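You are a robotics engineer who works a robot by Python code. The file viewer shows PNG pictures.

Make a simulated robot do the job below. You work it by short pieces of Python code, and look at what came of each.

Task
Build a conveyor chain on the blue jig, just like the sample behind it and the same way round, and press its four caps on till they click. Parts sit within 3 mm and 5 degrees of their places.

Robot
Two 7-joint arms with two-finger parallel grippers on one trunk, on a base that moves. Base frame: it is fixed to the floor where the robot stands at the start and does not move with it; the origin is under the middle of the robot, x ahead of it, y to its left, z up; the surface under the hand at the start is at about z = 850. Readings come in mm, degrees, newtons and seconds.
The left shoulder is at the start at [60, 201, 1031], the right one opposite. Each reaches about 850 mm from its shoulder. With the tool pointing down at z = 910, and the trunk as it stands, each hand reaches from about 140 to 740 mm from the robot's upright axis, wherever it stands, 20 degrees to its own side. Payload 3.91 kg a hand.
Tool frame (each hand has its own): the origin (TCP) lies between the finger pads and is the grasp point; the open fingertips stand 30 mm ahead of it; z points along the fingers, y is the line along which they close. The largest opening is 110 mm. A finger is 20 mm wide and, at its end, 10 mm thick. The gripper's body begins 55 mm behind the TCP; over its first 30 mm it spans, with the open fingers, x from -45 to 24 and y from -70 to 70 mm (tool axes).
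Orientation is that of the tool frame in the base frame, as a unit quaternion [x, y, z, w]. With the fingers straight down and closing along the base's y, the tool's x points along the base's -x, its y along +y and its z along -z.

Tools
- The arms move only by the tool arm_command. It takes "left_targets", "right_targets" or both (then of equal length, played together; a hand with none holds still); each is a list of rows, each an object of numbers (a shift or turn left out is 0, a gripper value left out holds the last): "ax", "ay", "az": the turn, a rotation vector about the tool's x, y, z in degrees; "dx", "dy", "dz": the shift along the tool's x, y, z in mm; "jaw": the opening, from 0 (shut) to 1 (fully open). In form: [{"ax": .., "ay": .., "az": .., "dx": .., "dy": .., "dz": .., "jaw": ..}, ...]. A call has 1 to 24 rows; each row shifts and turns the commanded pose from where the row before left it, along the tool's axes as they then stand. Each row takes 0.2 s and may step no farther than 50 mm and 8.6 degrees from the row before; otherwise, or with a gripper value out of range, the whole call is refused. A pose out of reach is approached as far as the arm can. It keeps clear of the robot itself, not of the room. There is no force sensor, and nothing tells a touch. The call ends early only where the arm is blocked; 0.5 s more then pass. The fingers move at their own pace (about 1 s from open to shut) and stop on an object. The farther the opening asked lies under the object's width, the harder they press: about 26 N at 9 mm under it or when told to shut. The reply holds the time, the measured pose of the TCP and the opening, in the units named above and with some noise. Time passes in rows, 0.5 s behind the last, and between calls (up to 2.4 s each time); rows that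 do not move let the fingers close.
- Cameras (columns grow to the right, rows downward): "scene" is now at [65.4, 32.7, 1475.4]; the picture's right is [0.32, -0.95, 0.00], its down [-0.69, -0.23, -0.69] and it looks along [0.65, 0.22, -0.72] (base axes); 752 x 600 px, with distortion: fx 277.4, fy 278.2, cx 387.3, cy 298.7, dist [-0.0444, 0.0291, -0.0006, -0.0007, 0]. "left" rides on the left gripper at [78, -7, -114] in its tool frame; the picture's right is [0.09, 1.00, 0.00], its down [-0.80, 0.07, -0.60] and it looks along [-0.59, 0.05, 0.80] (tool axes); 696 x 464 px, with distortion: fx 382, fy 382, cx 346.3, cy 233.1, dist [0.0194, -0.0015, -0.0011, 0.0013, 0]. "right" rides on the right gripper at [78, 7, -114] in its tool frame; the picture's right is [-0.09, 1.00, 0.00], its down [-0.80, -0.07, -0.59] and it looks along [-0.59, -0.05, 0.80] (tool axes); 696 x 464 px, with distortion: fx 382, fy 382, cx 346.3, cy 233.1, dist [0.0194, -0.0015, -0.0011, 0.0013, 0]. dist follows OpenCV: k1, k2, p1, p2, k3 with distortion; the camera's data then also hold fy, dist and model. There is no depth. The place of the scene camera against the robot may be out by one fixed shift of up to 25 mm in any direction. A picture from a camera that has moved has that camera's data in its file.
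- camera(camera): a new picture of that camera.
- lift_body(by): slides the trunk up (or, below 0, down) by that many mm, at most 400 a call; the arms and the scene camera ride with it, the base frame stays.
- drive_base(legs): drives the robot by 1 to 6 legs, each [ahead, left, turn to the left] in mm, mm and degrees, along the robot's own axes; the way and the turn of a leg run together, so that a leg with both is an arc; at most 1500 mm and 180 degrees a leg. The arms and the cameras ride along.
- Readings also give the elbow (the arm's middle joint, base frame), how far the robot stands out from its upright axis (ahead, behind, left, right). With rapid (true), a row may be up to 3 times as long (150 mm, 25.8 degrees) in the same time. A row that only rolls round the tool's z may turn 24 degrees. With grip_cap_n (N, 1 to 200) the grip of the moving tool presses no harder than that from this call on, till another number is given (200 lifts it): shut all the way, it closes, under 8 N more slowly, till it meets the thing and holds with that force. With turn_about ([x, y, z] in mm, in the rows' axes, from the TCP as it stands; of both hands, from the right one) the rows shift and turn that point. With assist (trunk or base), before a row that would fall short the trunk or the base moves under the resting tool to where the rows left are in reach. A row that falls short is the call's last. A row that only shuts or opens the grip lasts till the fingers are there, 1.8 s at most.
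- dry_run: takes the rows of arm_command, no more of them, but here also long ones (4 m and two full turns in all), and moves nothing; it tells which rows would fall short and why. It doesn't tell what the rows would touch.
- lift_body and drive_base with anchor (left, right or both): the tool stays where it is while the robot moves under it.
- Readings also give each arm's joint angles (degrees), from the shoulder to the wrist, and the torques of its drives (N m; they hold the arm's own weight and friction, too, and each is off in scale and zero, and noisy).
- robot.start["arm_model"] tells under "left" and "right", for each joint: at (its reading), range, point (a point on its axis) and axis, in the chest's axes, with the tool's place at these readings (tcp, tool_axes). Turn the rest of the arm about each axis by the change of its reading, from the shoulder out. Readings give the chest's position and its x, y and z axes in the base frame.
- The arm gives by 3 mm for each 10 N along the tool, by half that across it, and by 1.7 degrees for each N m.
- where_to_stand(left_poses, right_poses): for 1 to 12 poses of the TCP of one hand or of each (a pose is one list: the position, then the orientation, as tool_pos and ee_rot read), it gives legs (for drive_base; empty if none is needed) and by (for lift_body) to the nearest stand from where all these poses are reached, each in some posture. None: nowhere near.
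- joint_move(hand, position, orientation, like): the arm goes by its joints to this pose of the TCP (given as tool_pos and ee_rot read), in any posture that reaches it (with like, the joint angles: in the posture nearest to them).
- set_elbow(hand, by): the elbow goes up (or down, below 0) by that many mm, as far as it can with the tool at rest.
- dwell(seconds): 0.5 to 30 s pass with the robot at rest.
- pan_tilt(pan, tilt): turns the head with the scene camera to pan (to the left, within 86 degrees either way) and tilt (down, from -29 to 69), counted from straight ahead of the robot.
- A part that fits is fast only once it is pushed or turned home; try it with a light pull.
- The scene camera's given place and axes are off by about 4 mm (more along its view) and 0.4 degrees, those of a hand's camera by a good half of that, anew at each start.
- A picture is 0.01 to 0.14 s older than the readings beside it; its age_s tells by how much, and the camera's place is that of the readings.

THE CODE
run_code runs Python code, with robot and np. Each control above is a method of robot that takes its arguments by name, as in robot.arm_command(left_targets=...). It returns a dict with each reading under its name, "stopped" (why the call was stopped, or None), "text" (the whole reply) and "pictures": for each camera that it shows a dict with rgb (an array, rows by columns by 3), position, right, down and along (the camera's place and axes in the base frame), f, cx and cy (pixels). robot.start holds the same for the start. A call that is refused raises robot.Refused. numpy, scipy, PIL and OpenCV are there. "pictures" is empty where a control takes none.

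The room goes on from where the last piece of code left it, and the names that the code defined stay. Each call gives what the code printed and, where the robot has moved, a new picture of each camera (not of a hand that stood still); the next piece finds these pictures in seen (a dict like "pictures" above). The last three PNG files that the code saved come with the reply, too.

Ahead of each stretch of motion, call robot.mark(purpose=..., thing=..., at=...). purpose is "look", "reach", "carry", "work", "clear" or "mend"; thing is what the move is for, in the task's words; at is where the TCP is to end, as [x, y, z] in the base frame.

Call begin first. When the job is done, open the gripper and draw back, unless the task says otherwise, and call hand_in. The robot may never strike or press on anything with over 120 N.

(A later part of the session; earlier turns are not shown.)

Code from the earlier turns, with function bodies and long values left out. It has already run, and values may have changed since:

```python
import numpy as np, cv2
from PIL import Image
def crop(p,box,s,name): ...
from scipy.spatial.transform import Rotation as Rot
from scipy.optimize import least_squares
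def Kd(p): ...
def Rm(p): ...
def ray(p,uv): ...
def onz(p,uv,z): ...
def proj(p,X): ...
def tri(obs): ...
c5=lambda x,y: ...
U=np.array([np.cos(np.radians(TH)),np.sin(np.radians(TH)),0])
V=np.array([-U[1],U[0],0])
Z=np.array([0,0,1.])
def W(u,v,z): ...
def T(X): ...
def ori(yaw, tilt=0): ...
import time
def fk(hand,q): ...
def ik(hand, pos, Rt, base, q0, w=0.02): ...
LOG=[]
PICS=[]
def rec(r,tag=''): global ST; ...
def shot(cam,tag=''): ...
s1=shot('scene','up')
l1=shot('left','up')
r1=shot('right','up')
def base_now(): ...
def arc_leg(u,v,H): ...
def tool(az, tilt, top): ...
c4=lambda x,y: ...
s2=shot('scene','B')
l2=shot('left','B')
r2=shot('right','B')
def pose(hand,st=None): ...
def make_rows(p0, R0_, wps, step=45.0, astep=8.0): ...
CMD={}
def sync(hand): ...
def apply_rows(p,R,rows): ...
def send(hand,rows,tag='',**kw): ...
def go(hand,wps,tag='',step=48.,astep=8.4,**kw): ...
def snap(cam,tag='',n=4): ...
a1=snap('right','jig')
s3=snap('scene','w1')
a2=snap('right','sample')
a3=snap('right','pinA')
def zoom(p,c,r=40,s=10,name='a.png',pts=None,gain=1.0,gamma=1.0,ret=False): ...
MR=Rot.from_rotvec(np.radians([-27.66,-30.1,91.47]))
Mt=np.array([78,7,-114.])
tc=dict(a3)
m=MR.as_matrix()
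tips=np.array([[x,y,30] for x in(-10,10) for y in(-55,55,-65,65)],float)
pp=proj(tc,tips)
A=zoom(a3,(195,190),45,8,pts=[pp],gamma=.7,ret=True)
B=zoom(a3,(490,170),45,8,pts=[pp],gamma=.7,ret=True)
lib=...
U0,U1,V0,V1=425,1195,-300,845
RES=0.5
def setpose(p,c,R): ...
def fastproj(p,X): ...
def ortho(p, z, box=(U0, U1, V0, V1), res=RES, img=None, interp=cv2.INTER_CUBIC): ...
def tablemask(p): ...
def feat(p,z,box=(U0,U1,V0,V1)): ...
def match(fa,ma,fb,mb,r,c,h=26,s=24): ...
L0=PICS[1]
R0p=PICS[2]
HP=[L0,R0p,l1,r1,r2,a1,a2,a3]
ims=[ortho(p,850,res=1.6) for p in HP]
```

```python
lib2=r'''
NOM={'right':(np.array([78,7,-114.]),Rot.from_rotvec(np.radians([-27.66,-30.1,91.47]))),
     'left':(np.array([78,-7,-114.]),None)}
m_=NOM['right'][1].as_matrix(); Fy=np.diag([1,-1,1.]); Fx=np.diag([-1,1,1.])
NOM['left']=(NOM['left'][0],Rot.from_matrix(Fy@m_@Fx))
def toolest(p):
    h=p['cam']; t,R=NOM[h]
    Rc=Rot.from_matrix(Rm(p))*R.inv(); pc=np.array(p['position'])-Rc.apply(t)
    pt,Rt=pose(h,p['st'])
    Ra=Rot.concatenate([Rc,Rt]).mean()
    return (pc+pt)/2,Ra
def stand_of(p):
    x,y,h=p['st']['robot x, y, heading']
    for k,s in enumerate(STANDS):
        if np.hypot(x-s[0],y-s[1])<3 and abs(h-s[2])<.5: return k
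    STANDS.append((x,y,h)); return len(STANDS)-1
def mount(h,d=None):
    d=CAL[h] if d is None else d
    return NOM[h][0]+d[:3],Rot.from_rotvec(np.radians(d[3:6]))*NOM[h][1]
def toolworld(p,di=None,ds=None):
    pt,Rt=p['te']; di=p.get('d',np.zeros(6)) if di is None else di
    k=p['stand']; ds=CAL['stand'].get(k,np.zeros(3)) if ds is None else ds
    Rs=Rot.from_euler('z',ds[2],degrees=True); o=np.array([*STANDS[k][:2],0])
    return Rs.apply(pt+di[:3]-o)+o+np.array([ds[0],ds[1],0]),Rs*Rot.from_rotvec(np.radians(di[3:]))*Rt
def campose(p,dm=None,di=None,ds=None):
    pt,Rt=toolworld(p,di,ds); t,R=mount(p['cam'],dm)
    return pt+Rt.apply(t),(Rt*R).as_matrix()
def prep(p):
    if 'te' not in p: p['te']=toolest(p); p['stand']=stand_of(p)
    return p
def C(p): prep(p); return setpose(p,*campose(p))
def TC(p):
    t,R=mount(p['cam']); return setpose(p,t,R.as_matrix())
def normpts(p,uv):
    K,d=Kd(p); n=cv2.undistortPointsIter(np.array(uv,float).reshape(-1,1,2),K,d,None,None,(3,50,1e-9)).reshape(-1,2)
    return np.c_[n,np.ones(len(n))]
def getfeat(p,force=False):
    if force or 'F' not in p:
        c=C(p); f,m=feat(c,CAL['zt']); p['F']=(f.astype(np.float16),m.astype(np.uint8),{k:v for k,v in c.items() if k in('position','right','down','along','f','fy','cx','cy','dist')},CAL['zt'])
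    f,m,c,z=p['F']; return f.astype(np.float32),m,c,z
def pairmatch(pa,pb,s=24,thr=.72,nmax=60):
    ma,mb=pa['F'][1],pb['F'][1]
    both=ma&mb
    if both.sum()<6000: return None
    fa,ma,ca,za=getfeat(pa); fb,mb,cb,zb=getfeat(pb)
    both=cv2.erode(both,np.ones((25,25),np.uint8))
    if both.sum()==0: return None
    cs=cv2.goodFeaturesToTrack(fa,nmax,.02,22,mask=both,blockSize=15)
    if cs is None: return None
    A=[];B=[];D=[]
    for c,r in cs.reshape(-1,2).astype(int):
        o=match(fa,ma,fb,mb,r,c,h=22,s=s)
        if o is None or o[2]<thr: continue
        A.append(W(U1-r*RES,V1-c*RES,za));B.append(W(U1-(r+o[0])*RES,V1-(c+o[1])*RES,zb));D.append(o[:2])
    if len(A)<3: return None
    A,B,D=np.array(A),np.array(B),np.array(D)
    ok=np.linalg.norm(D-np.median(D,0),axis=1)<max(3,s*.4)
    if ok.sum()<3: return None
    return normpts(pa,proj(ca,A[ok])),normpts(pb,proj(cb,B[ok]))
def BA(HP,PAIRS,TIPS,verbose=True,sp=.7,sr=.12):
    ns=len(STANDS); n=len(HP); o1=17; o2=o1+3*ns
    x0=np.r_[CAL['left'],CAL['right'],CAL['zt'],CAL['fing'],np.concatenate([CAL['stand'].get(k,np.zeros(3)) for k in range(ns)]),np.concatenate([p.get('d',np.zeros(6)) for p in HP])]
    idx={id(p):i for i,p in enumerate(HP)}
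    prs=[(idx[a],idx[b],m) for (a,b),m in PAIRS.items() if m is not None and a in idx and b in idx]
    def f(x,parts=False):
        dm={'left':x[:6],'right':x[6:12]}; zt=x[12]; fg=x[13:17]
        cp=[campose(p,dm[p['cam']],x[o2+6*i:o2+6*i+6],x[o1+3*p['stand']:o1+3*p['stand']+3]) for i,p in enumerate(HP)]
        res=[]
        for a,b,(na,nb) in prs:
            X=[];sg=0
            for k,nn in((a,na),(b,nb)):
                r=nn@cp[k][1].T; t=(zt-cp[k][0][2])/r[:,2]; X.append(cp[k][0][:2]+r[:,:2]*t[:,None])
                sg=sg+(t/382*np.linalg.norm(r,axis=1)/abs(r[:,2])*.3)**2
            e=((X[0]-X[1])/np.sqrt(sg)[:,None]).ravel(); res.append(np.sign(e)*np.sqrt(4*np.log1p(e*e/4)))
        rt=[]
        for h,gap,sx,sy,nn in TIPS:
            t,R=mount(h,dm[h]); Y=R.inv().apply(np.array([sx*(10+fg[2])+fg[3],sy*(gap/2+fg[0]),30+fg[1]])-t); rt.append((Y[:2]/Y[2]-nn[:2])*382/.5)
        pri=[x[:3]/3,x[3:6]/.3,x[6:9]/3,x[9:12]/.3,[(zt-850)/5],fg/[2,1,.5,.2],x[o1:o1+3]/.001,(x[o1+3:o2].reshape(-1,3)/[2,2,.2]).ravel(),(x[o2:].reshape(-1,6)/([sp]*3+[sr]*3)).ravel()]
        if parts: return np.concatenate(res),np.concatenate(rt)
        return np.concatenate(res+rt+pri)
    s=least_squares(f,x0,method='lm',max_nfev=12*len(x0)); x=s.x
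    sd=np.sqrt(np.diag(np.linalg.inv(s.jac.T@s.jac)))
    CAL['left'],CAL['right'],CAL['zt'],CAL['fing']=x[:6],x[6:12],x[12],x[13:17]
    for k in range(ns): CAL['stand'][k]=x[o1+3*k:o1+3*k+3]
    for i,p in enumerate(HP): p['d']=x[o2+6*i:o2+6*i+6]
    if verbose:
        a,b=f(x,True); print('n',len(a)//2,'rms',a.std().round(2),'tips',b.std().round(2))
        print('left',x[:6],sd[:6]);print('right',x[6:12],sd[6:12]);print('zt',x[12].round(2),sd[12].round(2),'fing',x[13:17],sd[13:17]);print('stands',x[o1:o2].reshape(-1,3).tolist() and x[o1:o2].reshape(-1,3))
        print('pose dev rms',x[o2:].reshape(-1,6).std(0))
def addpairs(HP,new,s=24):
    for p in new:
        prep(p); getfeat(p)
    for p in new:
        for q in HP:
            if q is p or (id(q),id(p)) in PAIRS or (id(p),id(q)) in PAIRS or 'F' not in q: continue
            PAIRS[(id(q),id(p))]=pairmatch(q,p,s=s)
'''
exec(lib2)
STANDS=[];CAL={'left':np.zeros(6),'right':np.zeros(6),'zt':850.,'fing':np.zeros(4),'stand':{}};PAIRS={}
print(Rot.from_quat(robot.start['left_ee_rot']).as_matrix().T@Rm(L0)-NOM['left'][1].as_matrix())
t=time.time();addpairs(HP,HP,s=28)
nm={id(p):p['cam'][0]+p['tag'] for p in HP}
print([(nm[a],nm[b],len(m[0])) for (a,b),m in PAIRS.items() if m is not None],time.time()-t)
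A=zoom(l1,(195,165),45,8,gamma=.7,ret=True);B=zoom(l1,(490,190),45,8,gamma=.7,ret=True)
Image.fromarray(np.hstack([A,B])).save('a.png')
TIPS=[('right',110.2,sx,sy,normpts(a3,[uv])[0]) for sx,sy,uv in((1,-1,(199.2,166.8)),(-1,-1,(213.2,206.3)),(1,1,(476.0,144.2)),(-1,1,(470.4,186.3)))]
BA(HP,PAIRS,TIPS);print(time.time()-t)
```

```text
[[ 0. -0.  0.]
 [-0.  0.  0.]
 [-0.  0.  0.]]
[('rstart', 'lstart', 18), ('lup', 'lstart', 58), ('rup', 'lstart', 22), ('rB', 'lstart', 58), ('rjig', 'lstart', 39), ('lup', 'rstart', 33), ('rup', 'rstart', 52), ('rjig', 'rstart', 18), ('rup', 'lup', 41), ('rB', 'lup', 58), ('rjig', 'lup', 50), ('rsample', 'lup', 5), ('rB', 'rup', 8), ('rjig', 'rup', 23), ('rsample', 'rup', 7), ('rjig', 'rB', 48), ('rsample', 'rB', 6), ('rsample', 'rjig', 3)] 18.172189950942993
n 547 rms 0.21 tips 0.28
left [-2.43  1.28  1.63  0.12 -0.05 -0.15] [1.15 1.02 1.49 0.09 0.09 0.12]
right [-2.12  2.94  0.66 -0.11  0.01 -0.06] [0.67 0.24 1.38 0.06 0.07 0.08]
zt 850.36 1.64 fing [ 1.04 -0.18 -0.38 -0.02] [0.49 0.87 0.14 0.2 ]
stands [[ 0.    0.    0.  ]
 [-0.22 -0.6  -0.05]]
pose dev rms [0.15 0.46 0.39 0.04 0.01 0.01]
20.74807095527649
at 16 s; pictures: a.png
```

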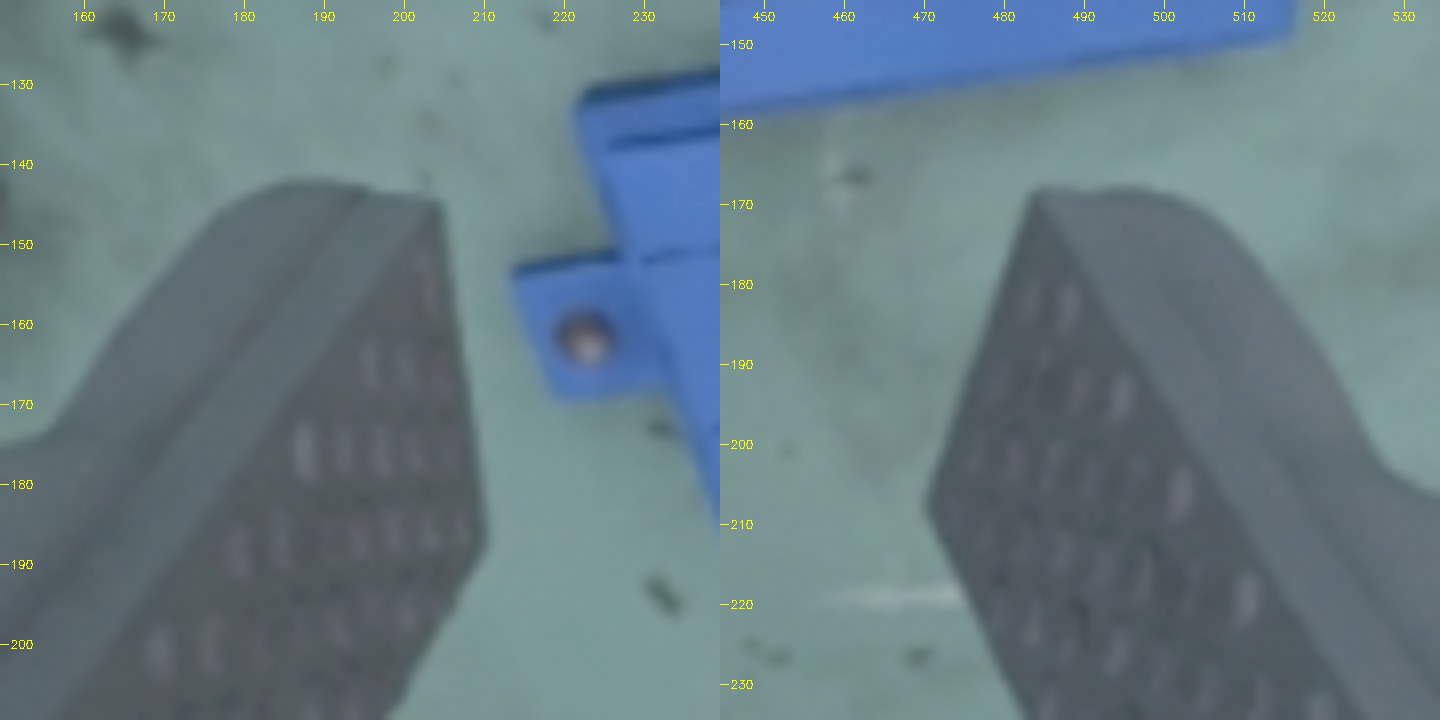

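```python
TIPS+=[('left',109.9,sx,sy,normpts(l1,[uv])[0]) for sx,sy,uv in((1,-1,(204.9,144.5)),(-1,-1,(210.6,187.3)),(1,1,(483.2,167.9)),(-1,1,(470,208)))]
BA(HP,PAIRS,TIPS)
c=C(a3)
for z in (853,855,857):
    b=T(onz(c,[(297.3,162.5),(386.3,142.5)],z)); print(z,b,np.linalg.norm(b[0]-b[1]))
for z in (893,896,899):
    b=T(onz(c,[(283.5,150.3),(389.5,125.8)],z)); print(z,b,np.linalg.norm(b[0]-b[1]))
def ozoom(p,z,cu,cv_,ru=40,rv=40,res=.12,pts=None,gamma=1,gain=1,grid=10,cal=True):
    c=C(p) if cal else p
    box=(cu-ru,cu+ru,cv_-rv,cv_+rv)
    im=ortho(c,z,box,res); im=np.clip(255*(im/255.*gain)**gamma,0,255).astype(np.uint8).copy()
    for v in range(int(box[2]//grid+1)*grid,int(box[3]),grid):
        X=int(round((box[3]-v)/res)); cv2.line(im,(X,0),(X,8),(255,255,0),1); cv2.putText(im,str(v),(X-12,20),0,.38,(255,255,0),1)
    for u in range(int(box[0]//grid+1)*grid,int(box[1]),grid):
        Y=int(round((box[1]-u)/res)); cv2.line(im,(0,Y),(8,Y),(255,255,0),1); cv2.putText(im,str(u),(10,Y+4),0,.38,(255,255,0),1)
    cols=[(255,0,0),(0,255,0),(0,255,255),(255,0,255),(255,255,0),(255,255,255)]
    if pts is not None:
        for k,q in enumerate(pts):
            q=np.array(q,float); q=q.reshape(-1,q.shape[-1])
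            if q.shape[1]==3:
                cp=T(c['position']); q=cp+(q-cp)*((z-cp[2])/(q[:,2]-cp[2]))[:,None]
            for a in q: cv2.circle(im,(int((box[3]-a[1])/res*4),int((box[1]-a[0])/res*4)),4,cols[k%6],-1,cv2.LINE_AA,2)
    return im
def save(im,name='a.png'): Image.fromarray(im).save(name)
save(np.vstack([ozoom(p,866,585,295,45,205,.28) for p in (L0,l1,a1,r2,r1)]))
```

```text
n 547 rms 0.21 tips 0.31
left [-1.9   1.34  2.11  0.12 -0.05 -0.18] [0.7  0.32 1.39 0.08 0.09 0.08]
right [-2.18  2.92  0.66 -0.11  0.02 -0.08] [0.66 0.23 1.38 0.06 0.07 0.07]
zt 850.11 1.58 fing [ 1.02 -0.26 -0.36 -0.03] [0.48 0.85 0.11 0.2 ]
stands [[ 0.    0.    0.  ]
 [-0.44 -0.61 -0.03]]
pose dev rms [0.21 0.45 0.41 0.04 0.02 0.01]
853 [[1137.18  132.7   853.  ]
 [1145.59   71.49  853.  ]] 61.78254036367391
855 [[1136.84  132.36  855.  ]
 [1145.19   71.63  855.  ]] 61.30774951686962
857 [[1136.5   132.03  857.  ]
 [1144.79   71.76  857.  ]] 60.83295867006545
893 [[1138.04  133.5   893.  ]
 [1146.76   71.79  893.  ]] 62.323535678892455
896 [[1137.43  132.9   896.  ]
 [1146.03   72.03  896.  ]] 61.47464013693539
899 [[1136.82  132.3   899.  ]
 [1145.31   72.27  899.  ]] 60.62574459497831
at 16 s; pictures: a.png
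```

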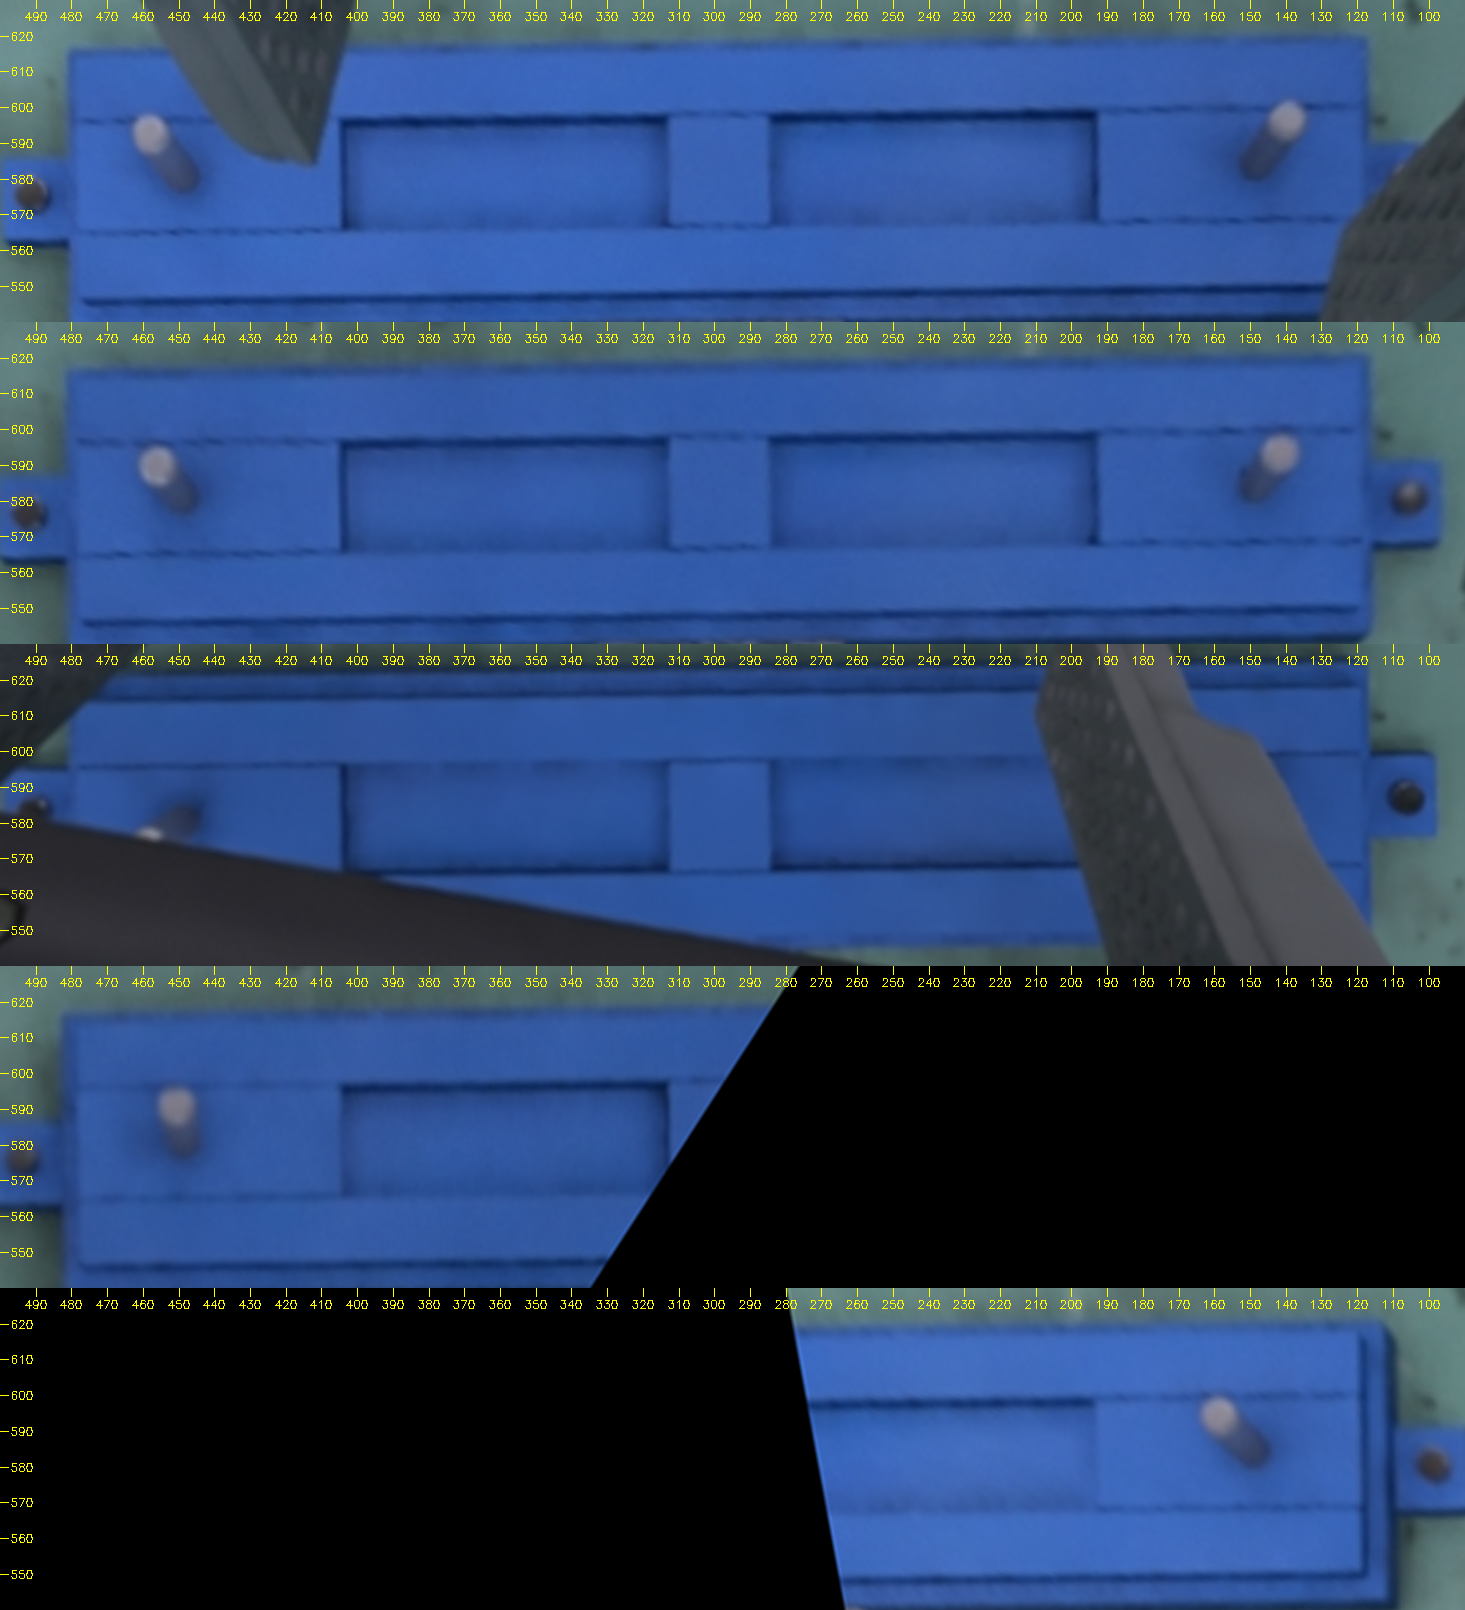

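```python
Rg=tool(7.9,35,1); G=W(1140.4,102,884); tcp=G-Rg.apply([0,0,15])
pre=tcp+W(-10,-1.4,30)
print(robot.dry_run(right_targets=make_rows(*CMD['right'],[(pre,Rg,None),(tcp,Rg,None)]))['text'])
robot.mark(purpose='reach',thing='far pin link',at=list(map(float,tcp)))
r=go('right',[(pre,Rg,0.84)],'preA',step=30); a4=snap('right','preA')
HP.append(a4);addpairs(HP,[a4]);print([(len(m[0])) for (a,b),m in PAIRS.items() if m is not None and id(a4) in (a,b)])
BA(HP,PAIRS,TIPS)
save(np.vstack([np.hstack([ozoom(p,z,1141,102,28,52,.15) for p in (a3,a4)]) for z in (855,859,896,900)]))
```

```text
every row is in reach
preA right uvz [1121.55  100.28  926.6 ] meas-cmd [-0.33  0.86  0.31] [ 0.19 -0.14  0.12] gap 92.1 q [58.1, 56.9, 7.8, 41.0, -23.8, 31.6, -173.2] t 16.7
[9]
n 556 rms 0.21 tips 0.31
left [-1.88  1.34  2.17  0.12 -0.05 -0.18] [0.7  0.32 1.39 0.08 0.09 0.08]
right [-2.15  2.91  0.73 -0.11  0.01 -0.08] [0.66 0.23 1.38 0.06 0.07 0.07]
zt 850.0 1.57 fing [ 1.03 -0.18 -0.36 -0.02] [0.48 0.85 0.11 0.2 ]
stands [[ 0.    0.    0.  ]
 [-0.44 -0.59 -0.03]]
pose dev rms [0.24 0.47 0.47 0.04 0.02 0.01]
at 17 s; pictures: scene, right, a.png
```

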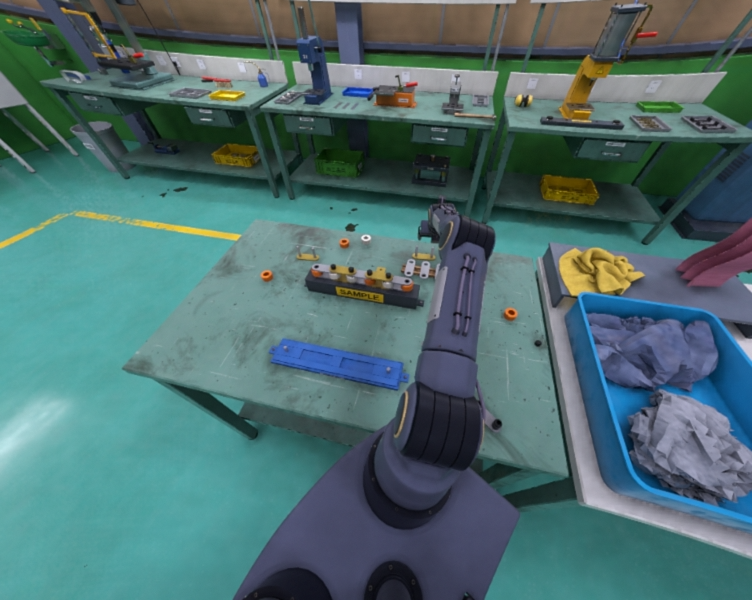

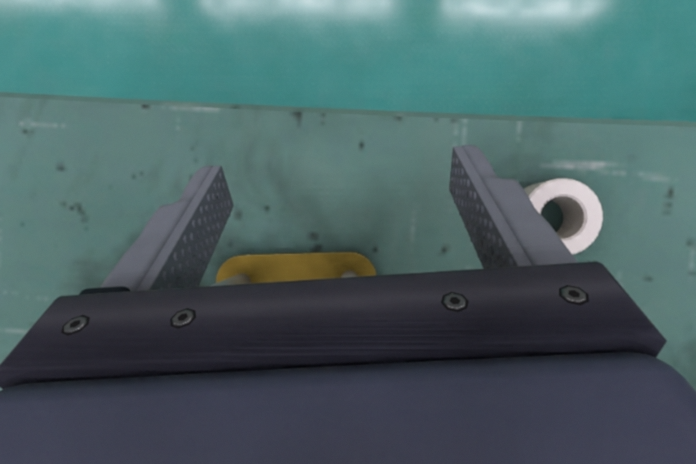

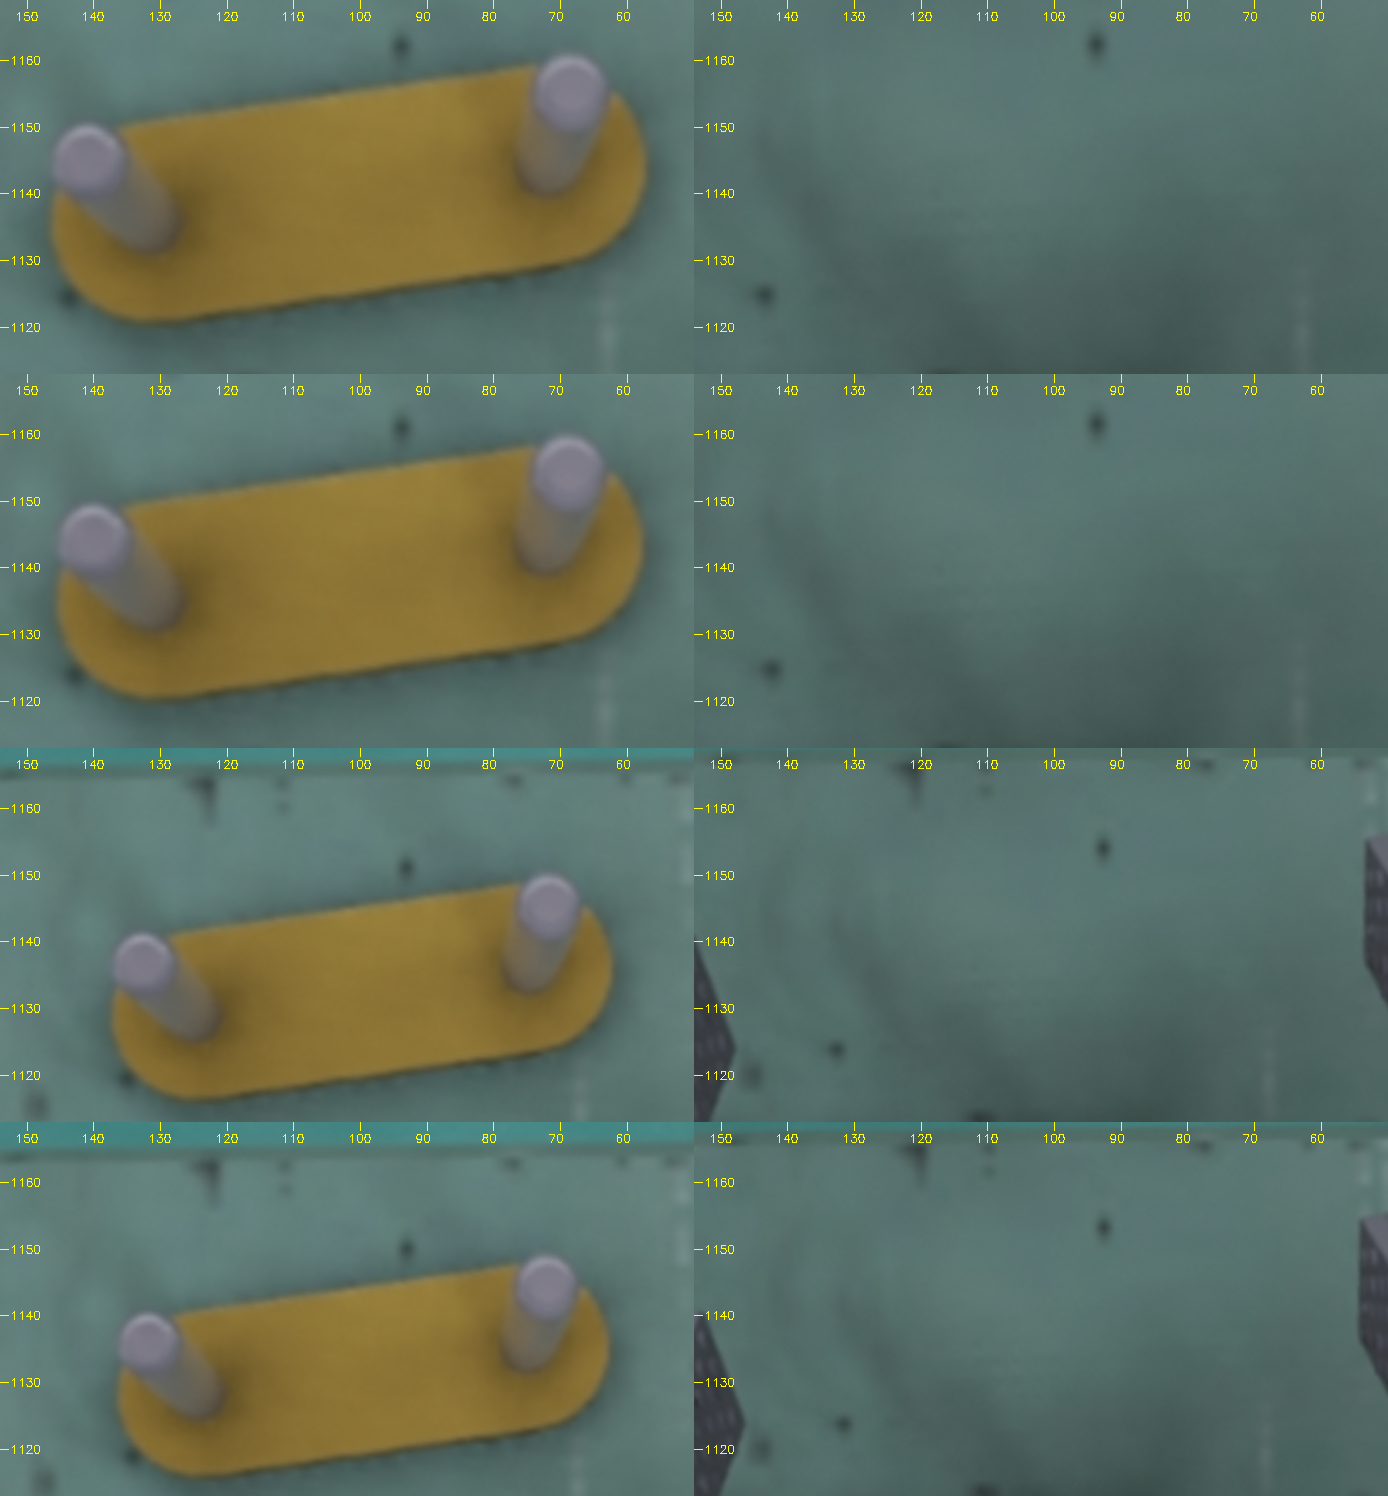

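```python
s5=snap('scene','preA')
save(ozoom(a4,855,1110,110,30,70,.1),'a.png')
A=zoom(s3,(440,262),(45,30),8,ret=True);B=zoom(s5,(440,262),(45,30),8,ret=True)
save(np.hstack([A,B]),'b.png')
print(LOG[-1][1]['text'])
```

```text
time: 16.7
left_tool_pos: [-98.4, 583.5, 1213.8]
left_ee_rot: [-0.606, 0.795, 0.0, -0.001]
left_finger_gap: 109.9
left_joint angles: [13.4, 2.5, 0.5, 88.0, -19.6, 85.1, -11.9]
left_joint torques: [-3.68, -6.94, 2.71, -7.33, 0.06, 0.04, -0.01]
left_elbow: [-121.1, 272.1, 1446.2]
right_tool_pos: [1068.4, 355.6, 926.6]
right_ee_rot: [0.937, 0.176, 0.297, -0.057]
right_finger_gap: 92.1
right_joint angles: [58.1, 56.9, 7.8, 41.0, -23.8, 31.6, -173.2]
right_joint torques: [-3.42, -16.44, 1.45, -5.37, 0.06, -0.7, 0.12]
right_elbow: [699.4, 189.3, 1220.4]
right joints allow a turn about the tool's z of: [360.0, 0.0]
trunk travel left (down, up): [-574.0, 16.0]
robot x, y, heading: [172.9, 115.9, 74.7]
stands out: [528.0, 287.0, 454.0, 857.0]
chest position: [172.2, 117.9, 1129.5]
chest axes: [[0.2637, 0.9646, -0.0014], [-0.9646, 0.2637, 0.0008], [0.0011, 0.0012, 1.0]]
head pan, tilt: [-48.0, 50.0]
at 17 s; pictures: a.png, b.png
```

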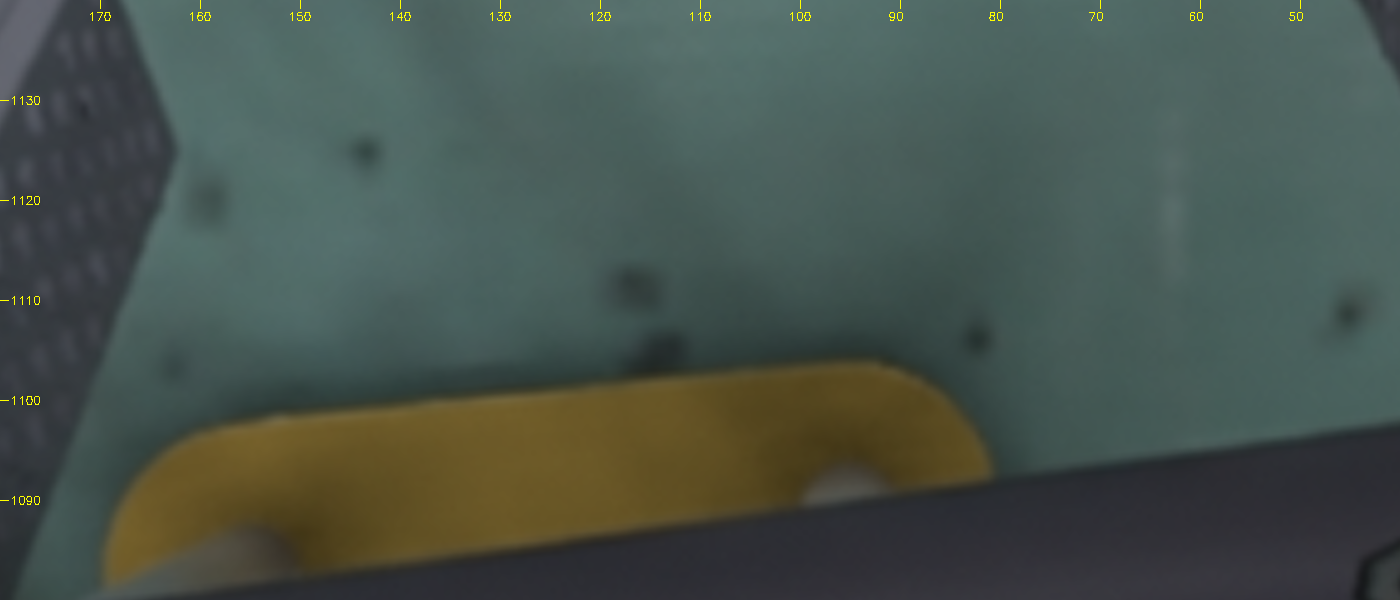

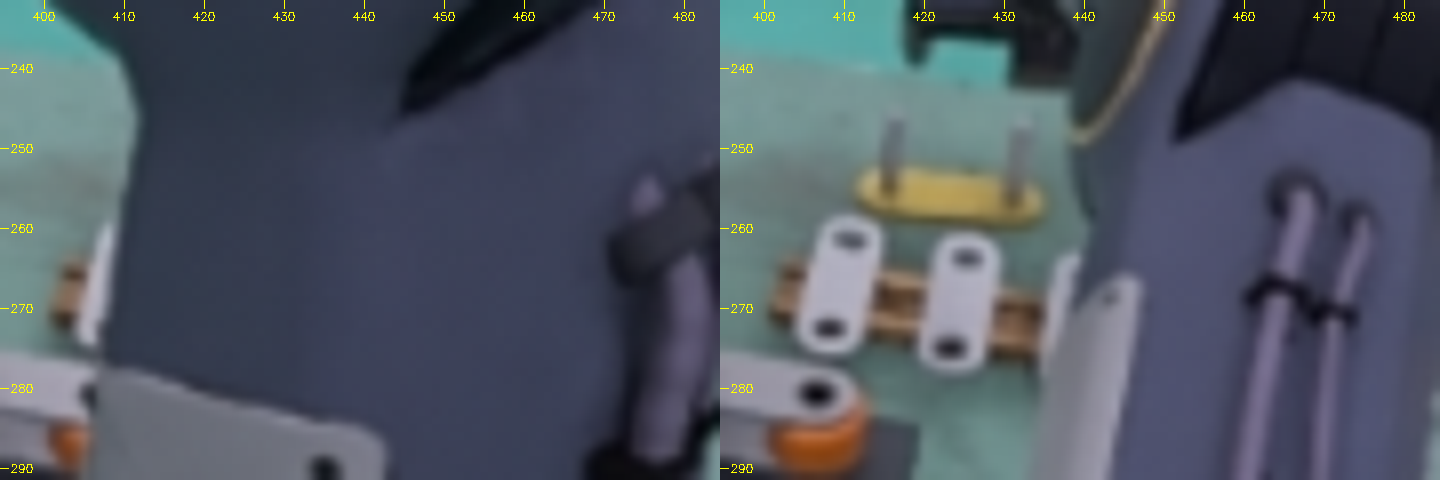

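```python
Rg=tool(6.0,35,1); G=W(1086.0,125.0,884); tcp=G-Rg.apply([0,0,15])
pre=tcp+W(0,0,36)
robot.mark(purpose='reach',thing='far pin link',at=list(map(float,tcp)))
r=go('right',[(pre,Rg,0.84)],'preA2',step=26); a5=snap('right','preA2')
HP.append(a5);addpairs(HP,[a5]);BA(HP,PAIRS,TIPS,verbose=False)
save(np.vstack([ozoom(a5,z,1086,125,28,62,.1) for z in (855,897)]))
```

```text
preA2 right uvz [1077.85  124.07  933.1 ] meas-cmd [ 0.41 -0.03  0.81] [0.09 0.06 0.29] gap 92.1 q [53.8, 48.8, 3.4, 58.3, -32.1, 24.1, -157.8] t 17.7
at 18 s; pictures: scene, right, a.png
```

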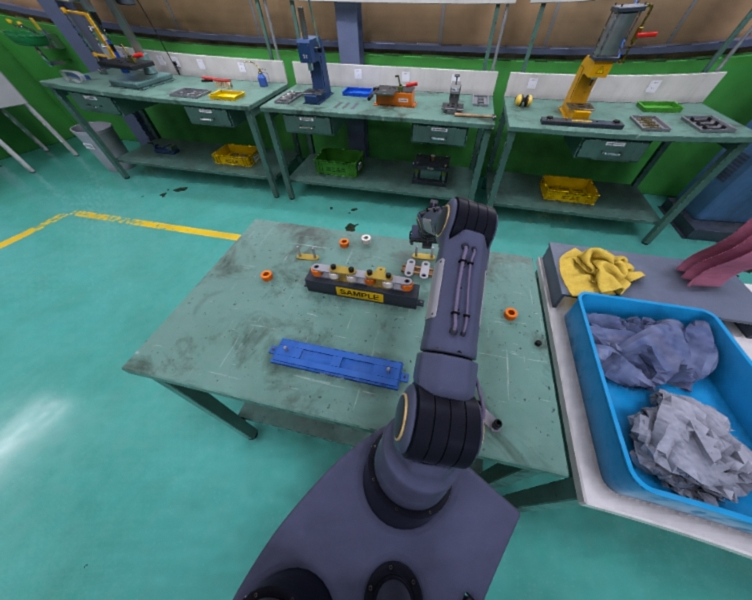

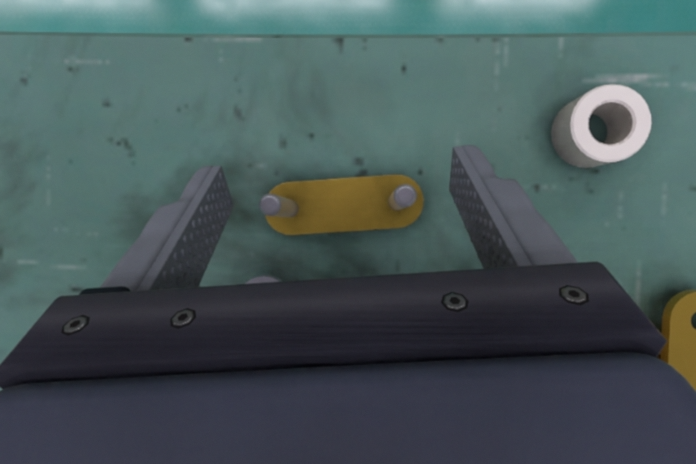

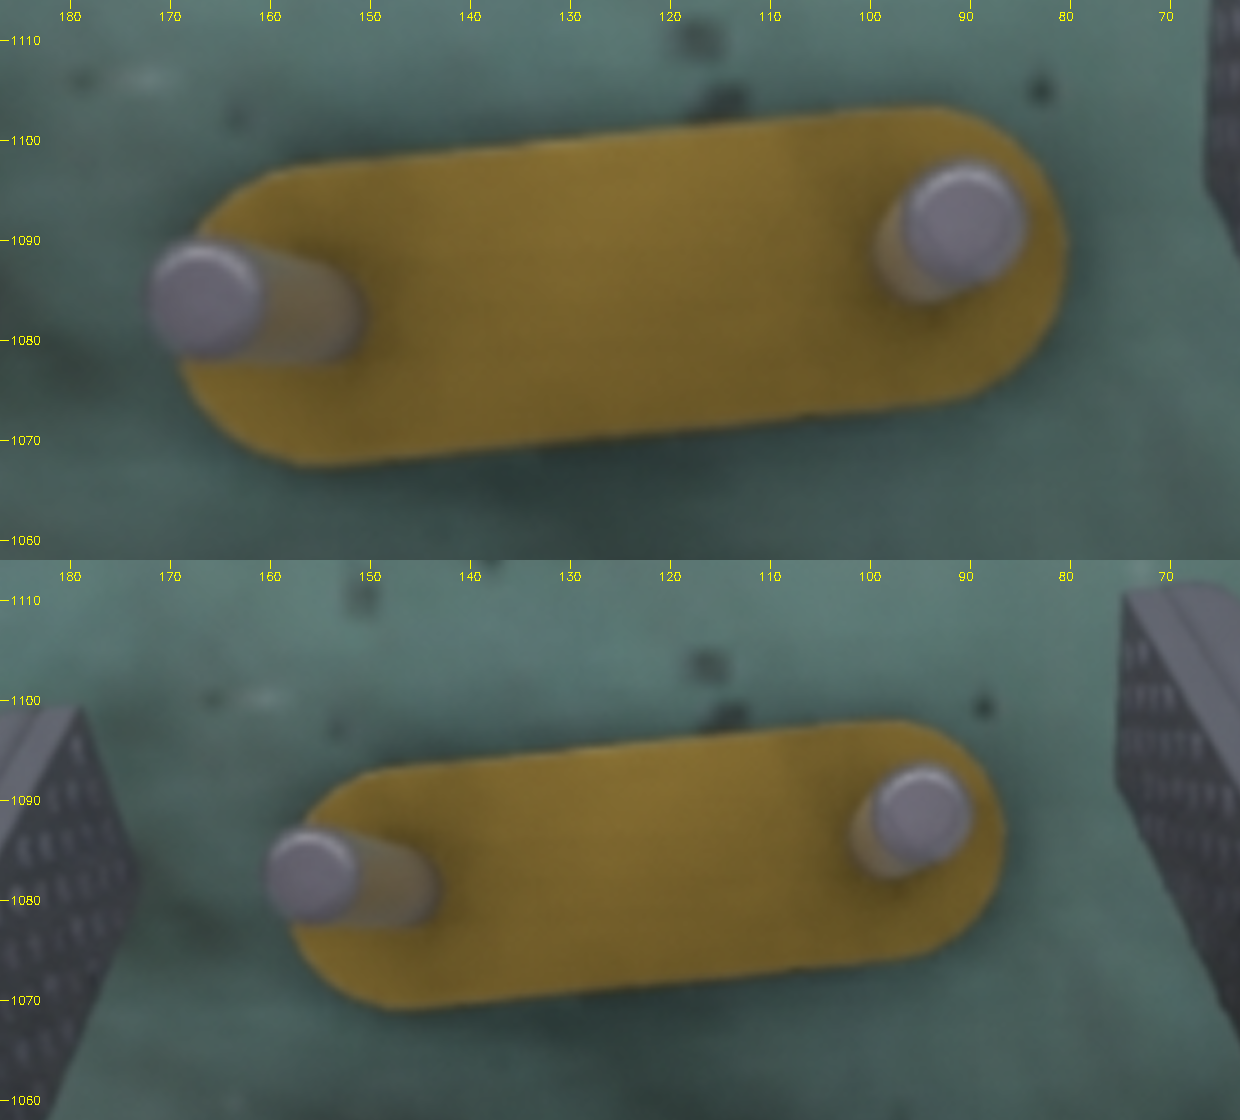

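```python
tcp=tcp+W(-0.6,0,-1.5)
r=go('right',[(tcp,Rg,0.84)],'downA',step=20)
r=go('right',[(tcp,Rg,0.5)],'gripA',grip_cap_n=25); a6=snap('right','gripA')
print(r['text'])
```

```text
downA right uvz [1078.71  123.35  896.1 ] meas-cmd [ 1.87 -0.75  1.31] [0.02 0.05 0.15] gap 92.1 q [54.0, 52.9, 2.1, 57.4, -32.9, 20.7, -156.4] t 18.6
gripA right uvz [1078.9   123.31  895.8 ] meas-cmd [ 2.06 -0.8   1.01] [0.04 0.16 0.4 ] gap 69.5 q [54.1, 53.0, 2.2, 57.2, -32.9, 20.9, -156.6] t 20.0
time: 20.0
left_tool_pos: [-98.3, 583.6, 1213.8]
left_ee_rot: [-0.606, 0.795, 0.0, -0.001]
left_finger_gap: 109.9
left_joint angles: [13.3, 2.5, 0.5, 87.9, -19.6, 85.3, -11.9]
left_joint torques: [-3.52, -6.8, 2.47, -7.52, 0.12, 0.01, -0.03]
left_elbow: [-118.4, 274.8, 1445.7]
right_tool_pos: [1021.6, 368.2, 895.8]
right_ee_rot: [0.94, 0.163, 0.295, -0.052]
right_finger_gap: 69.5
right_joint angles: [54.1, 53.0, 2.2, 57.2, -32.9, 20.9, -156.6]
right_joint torques: [-2.77, -15.08, 1.34, -5.24, 0.04, -0.47, 0.03]
right_elbow: [687.2, 201.5, 1247.3]
right joints allow a turn about the tool's z of: [360.0, -30.0]
trunk travel left (down, up): [-574.0, 16.0]
robot x, y, heading: [172.9, 115.9, 74.7]
stands out: [518.0, 287.0, 454.0, 800.0]
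chest position: [172.1, 118.6, 1128.1]
chest axes: [[0.2637, 0.9646, -0.0015], [-0.9646, 0.2637, 0.0007], [0.0011, 0.0013, 1.0]]
head pan, tilt: [-48.0, 50.0]
at 20 s; pictures: scene, right
```

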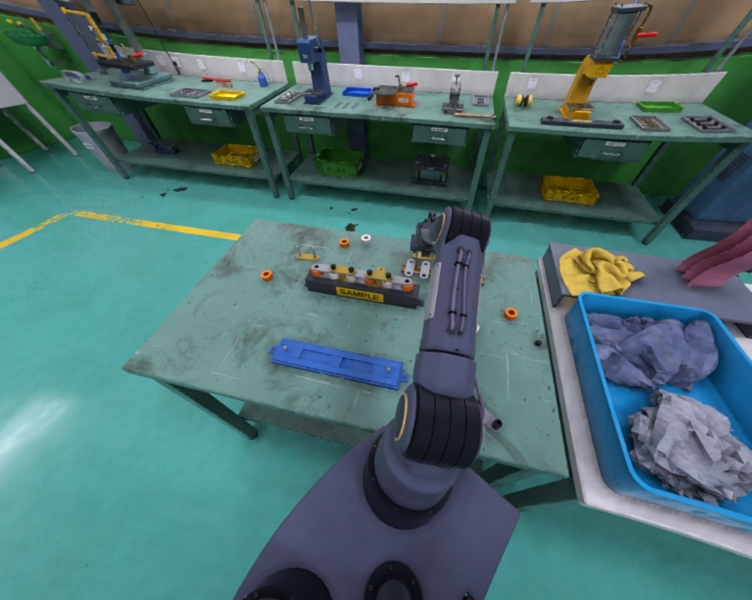

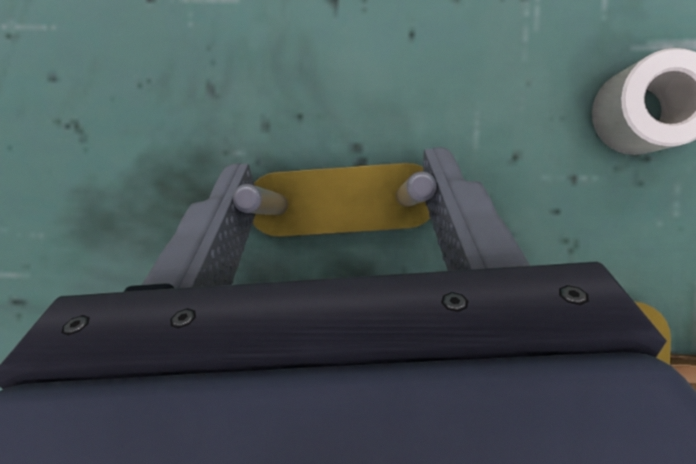

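```python
HP.append(a6);addpairs(HP,[a6]);BA(HP,PAIRS,TIPS,verbose=False)
JY=0.67
Rp=tool(JY,35,1)
hov=W(574.5,238.8,945)
wps=[(tcp+W(-6,0,45),Rg,None),(W(1000,110,1020),Rg,None),(W(900,100,1040),Rg,None),(W(760,150,1030),Rp,None),(W(610,228,985),Rp,None),(hov,Rp,None,30)]
print(robot.dry_run(right_targets=make_rows(*CMD['right'],wps+[(W(574.5,238.8,905),Rp,None)],step=300))['text'])
b=base_now();q,e=ik('right',W(574.5,238.8,905),Rp,b,np.array([-20,18,-22,130,-41,30,-84.]));print(q,e)
```

```text
every row is in reach
[ -17.98   45.1   -10.82  139.87 -105.44   46.82   -4.33] 0.04346347530648264
at 20 s; pictures: scene
```

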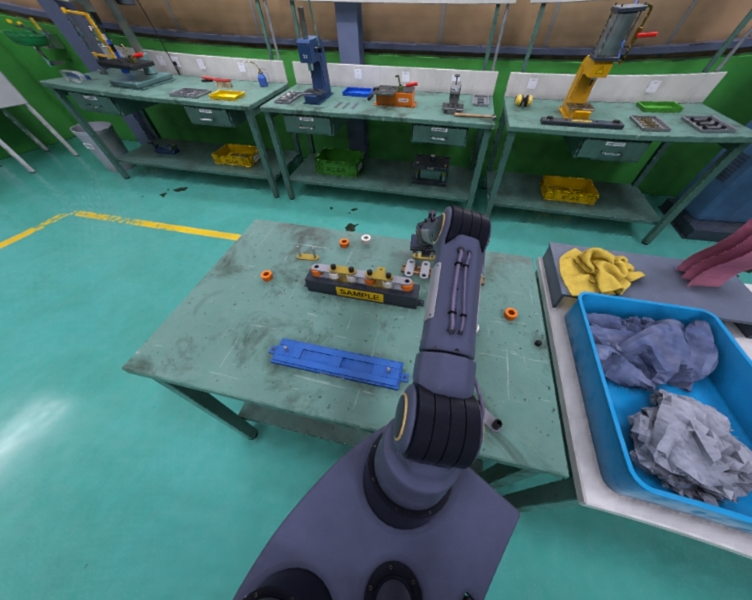

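```python
robot.mark(purpose='carry',thing='pin link to the right pocket of the jig',at=list(map(float,W(574.5,238.8,907))))
r=go('right',wps,'hovA'); a7=snap('right','hovA')
print(r['text'])
```

```text
hovA right uvz [574.38 236.81 944.6 ] meas-cmd [-0.12 -1.99 -0.4 ] [0.24 0.2  0.09] gap 69.5 q [-11.7, 33.4, -1.3, 142.3, -97.1, 51.8, -16.8] t 24.6
time: 24.6
left_tool_pos: [-100.3, 583.2, 1213.7]
left_ee_rot: [-0.606, 0.795, -0.001, 0.0]
left_finger_gap: 109.9
left_joint angles: [13.3, 2.5, 0.5, 87.9, -19.6, 85.3, -11.9]
left_joint torques: [-3.44, -6.59, 2.59, -7.38, 0.12, -0.01, -0.02]
left_elbow: [-118.4, 274.8, 1445.7]
right_tool_pos: [504.5, 362.6, 944.6]
right_ee_rot: [0.947, 0.116, 0.297, -0.039]
right_finger_gap: 69.5
right_joint angles: [-11.7, 33.4, -1.3, 142.3, -97.1, 51.8, -16.8]
right_joint torques: [-3.03, -7.13, 1.1, -0.7, -0.06, 0.65, 0.11]
right_elbow: [487.2, 281.4, 1406.9]
right joints allow a turn about the tool's z of: [190.0, -150.0]
trunk travel left (down, up): [-574.0, 16.0]
robot x, y, heading: [172.9, 115.9, 74.7]
stands out: [425.0, 287.0, 455.0, 328.0]
chest position: [170.7, 118.1, 1129.6]
chest axes: [[0.2637, 0.9646, -0.0014], [-0.9646, 0.2637, -0.0003], [0.0001, 0.0015, 1.0]]
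head pan, tilt: [-48.0, 50.0]
at 25 s; pictures: scene, right
```

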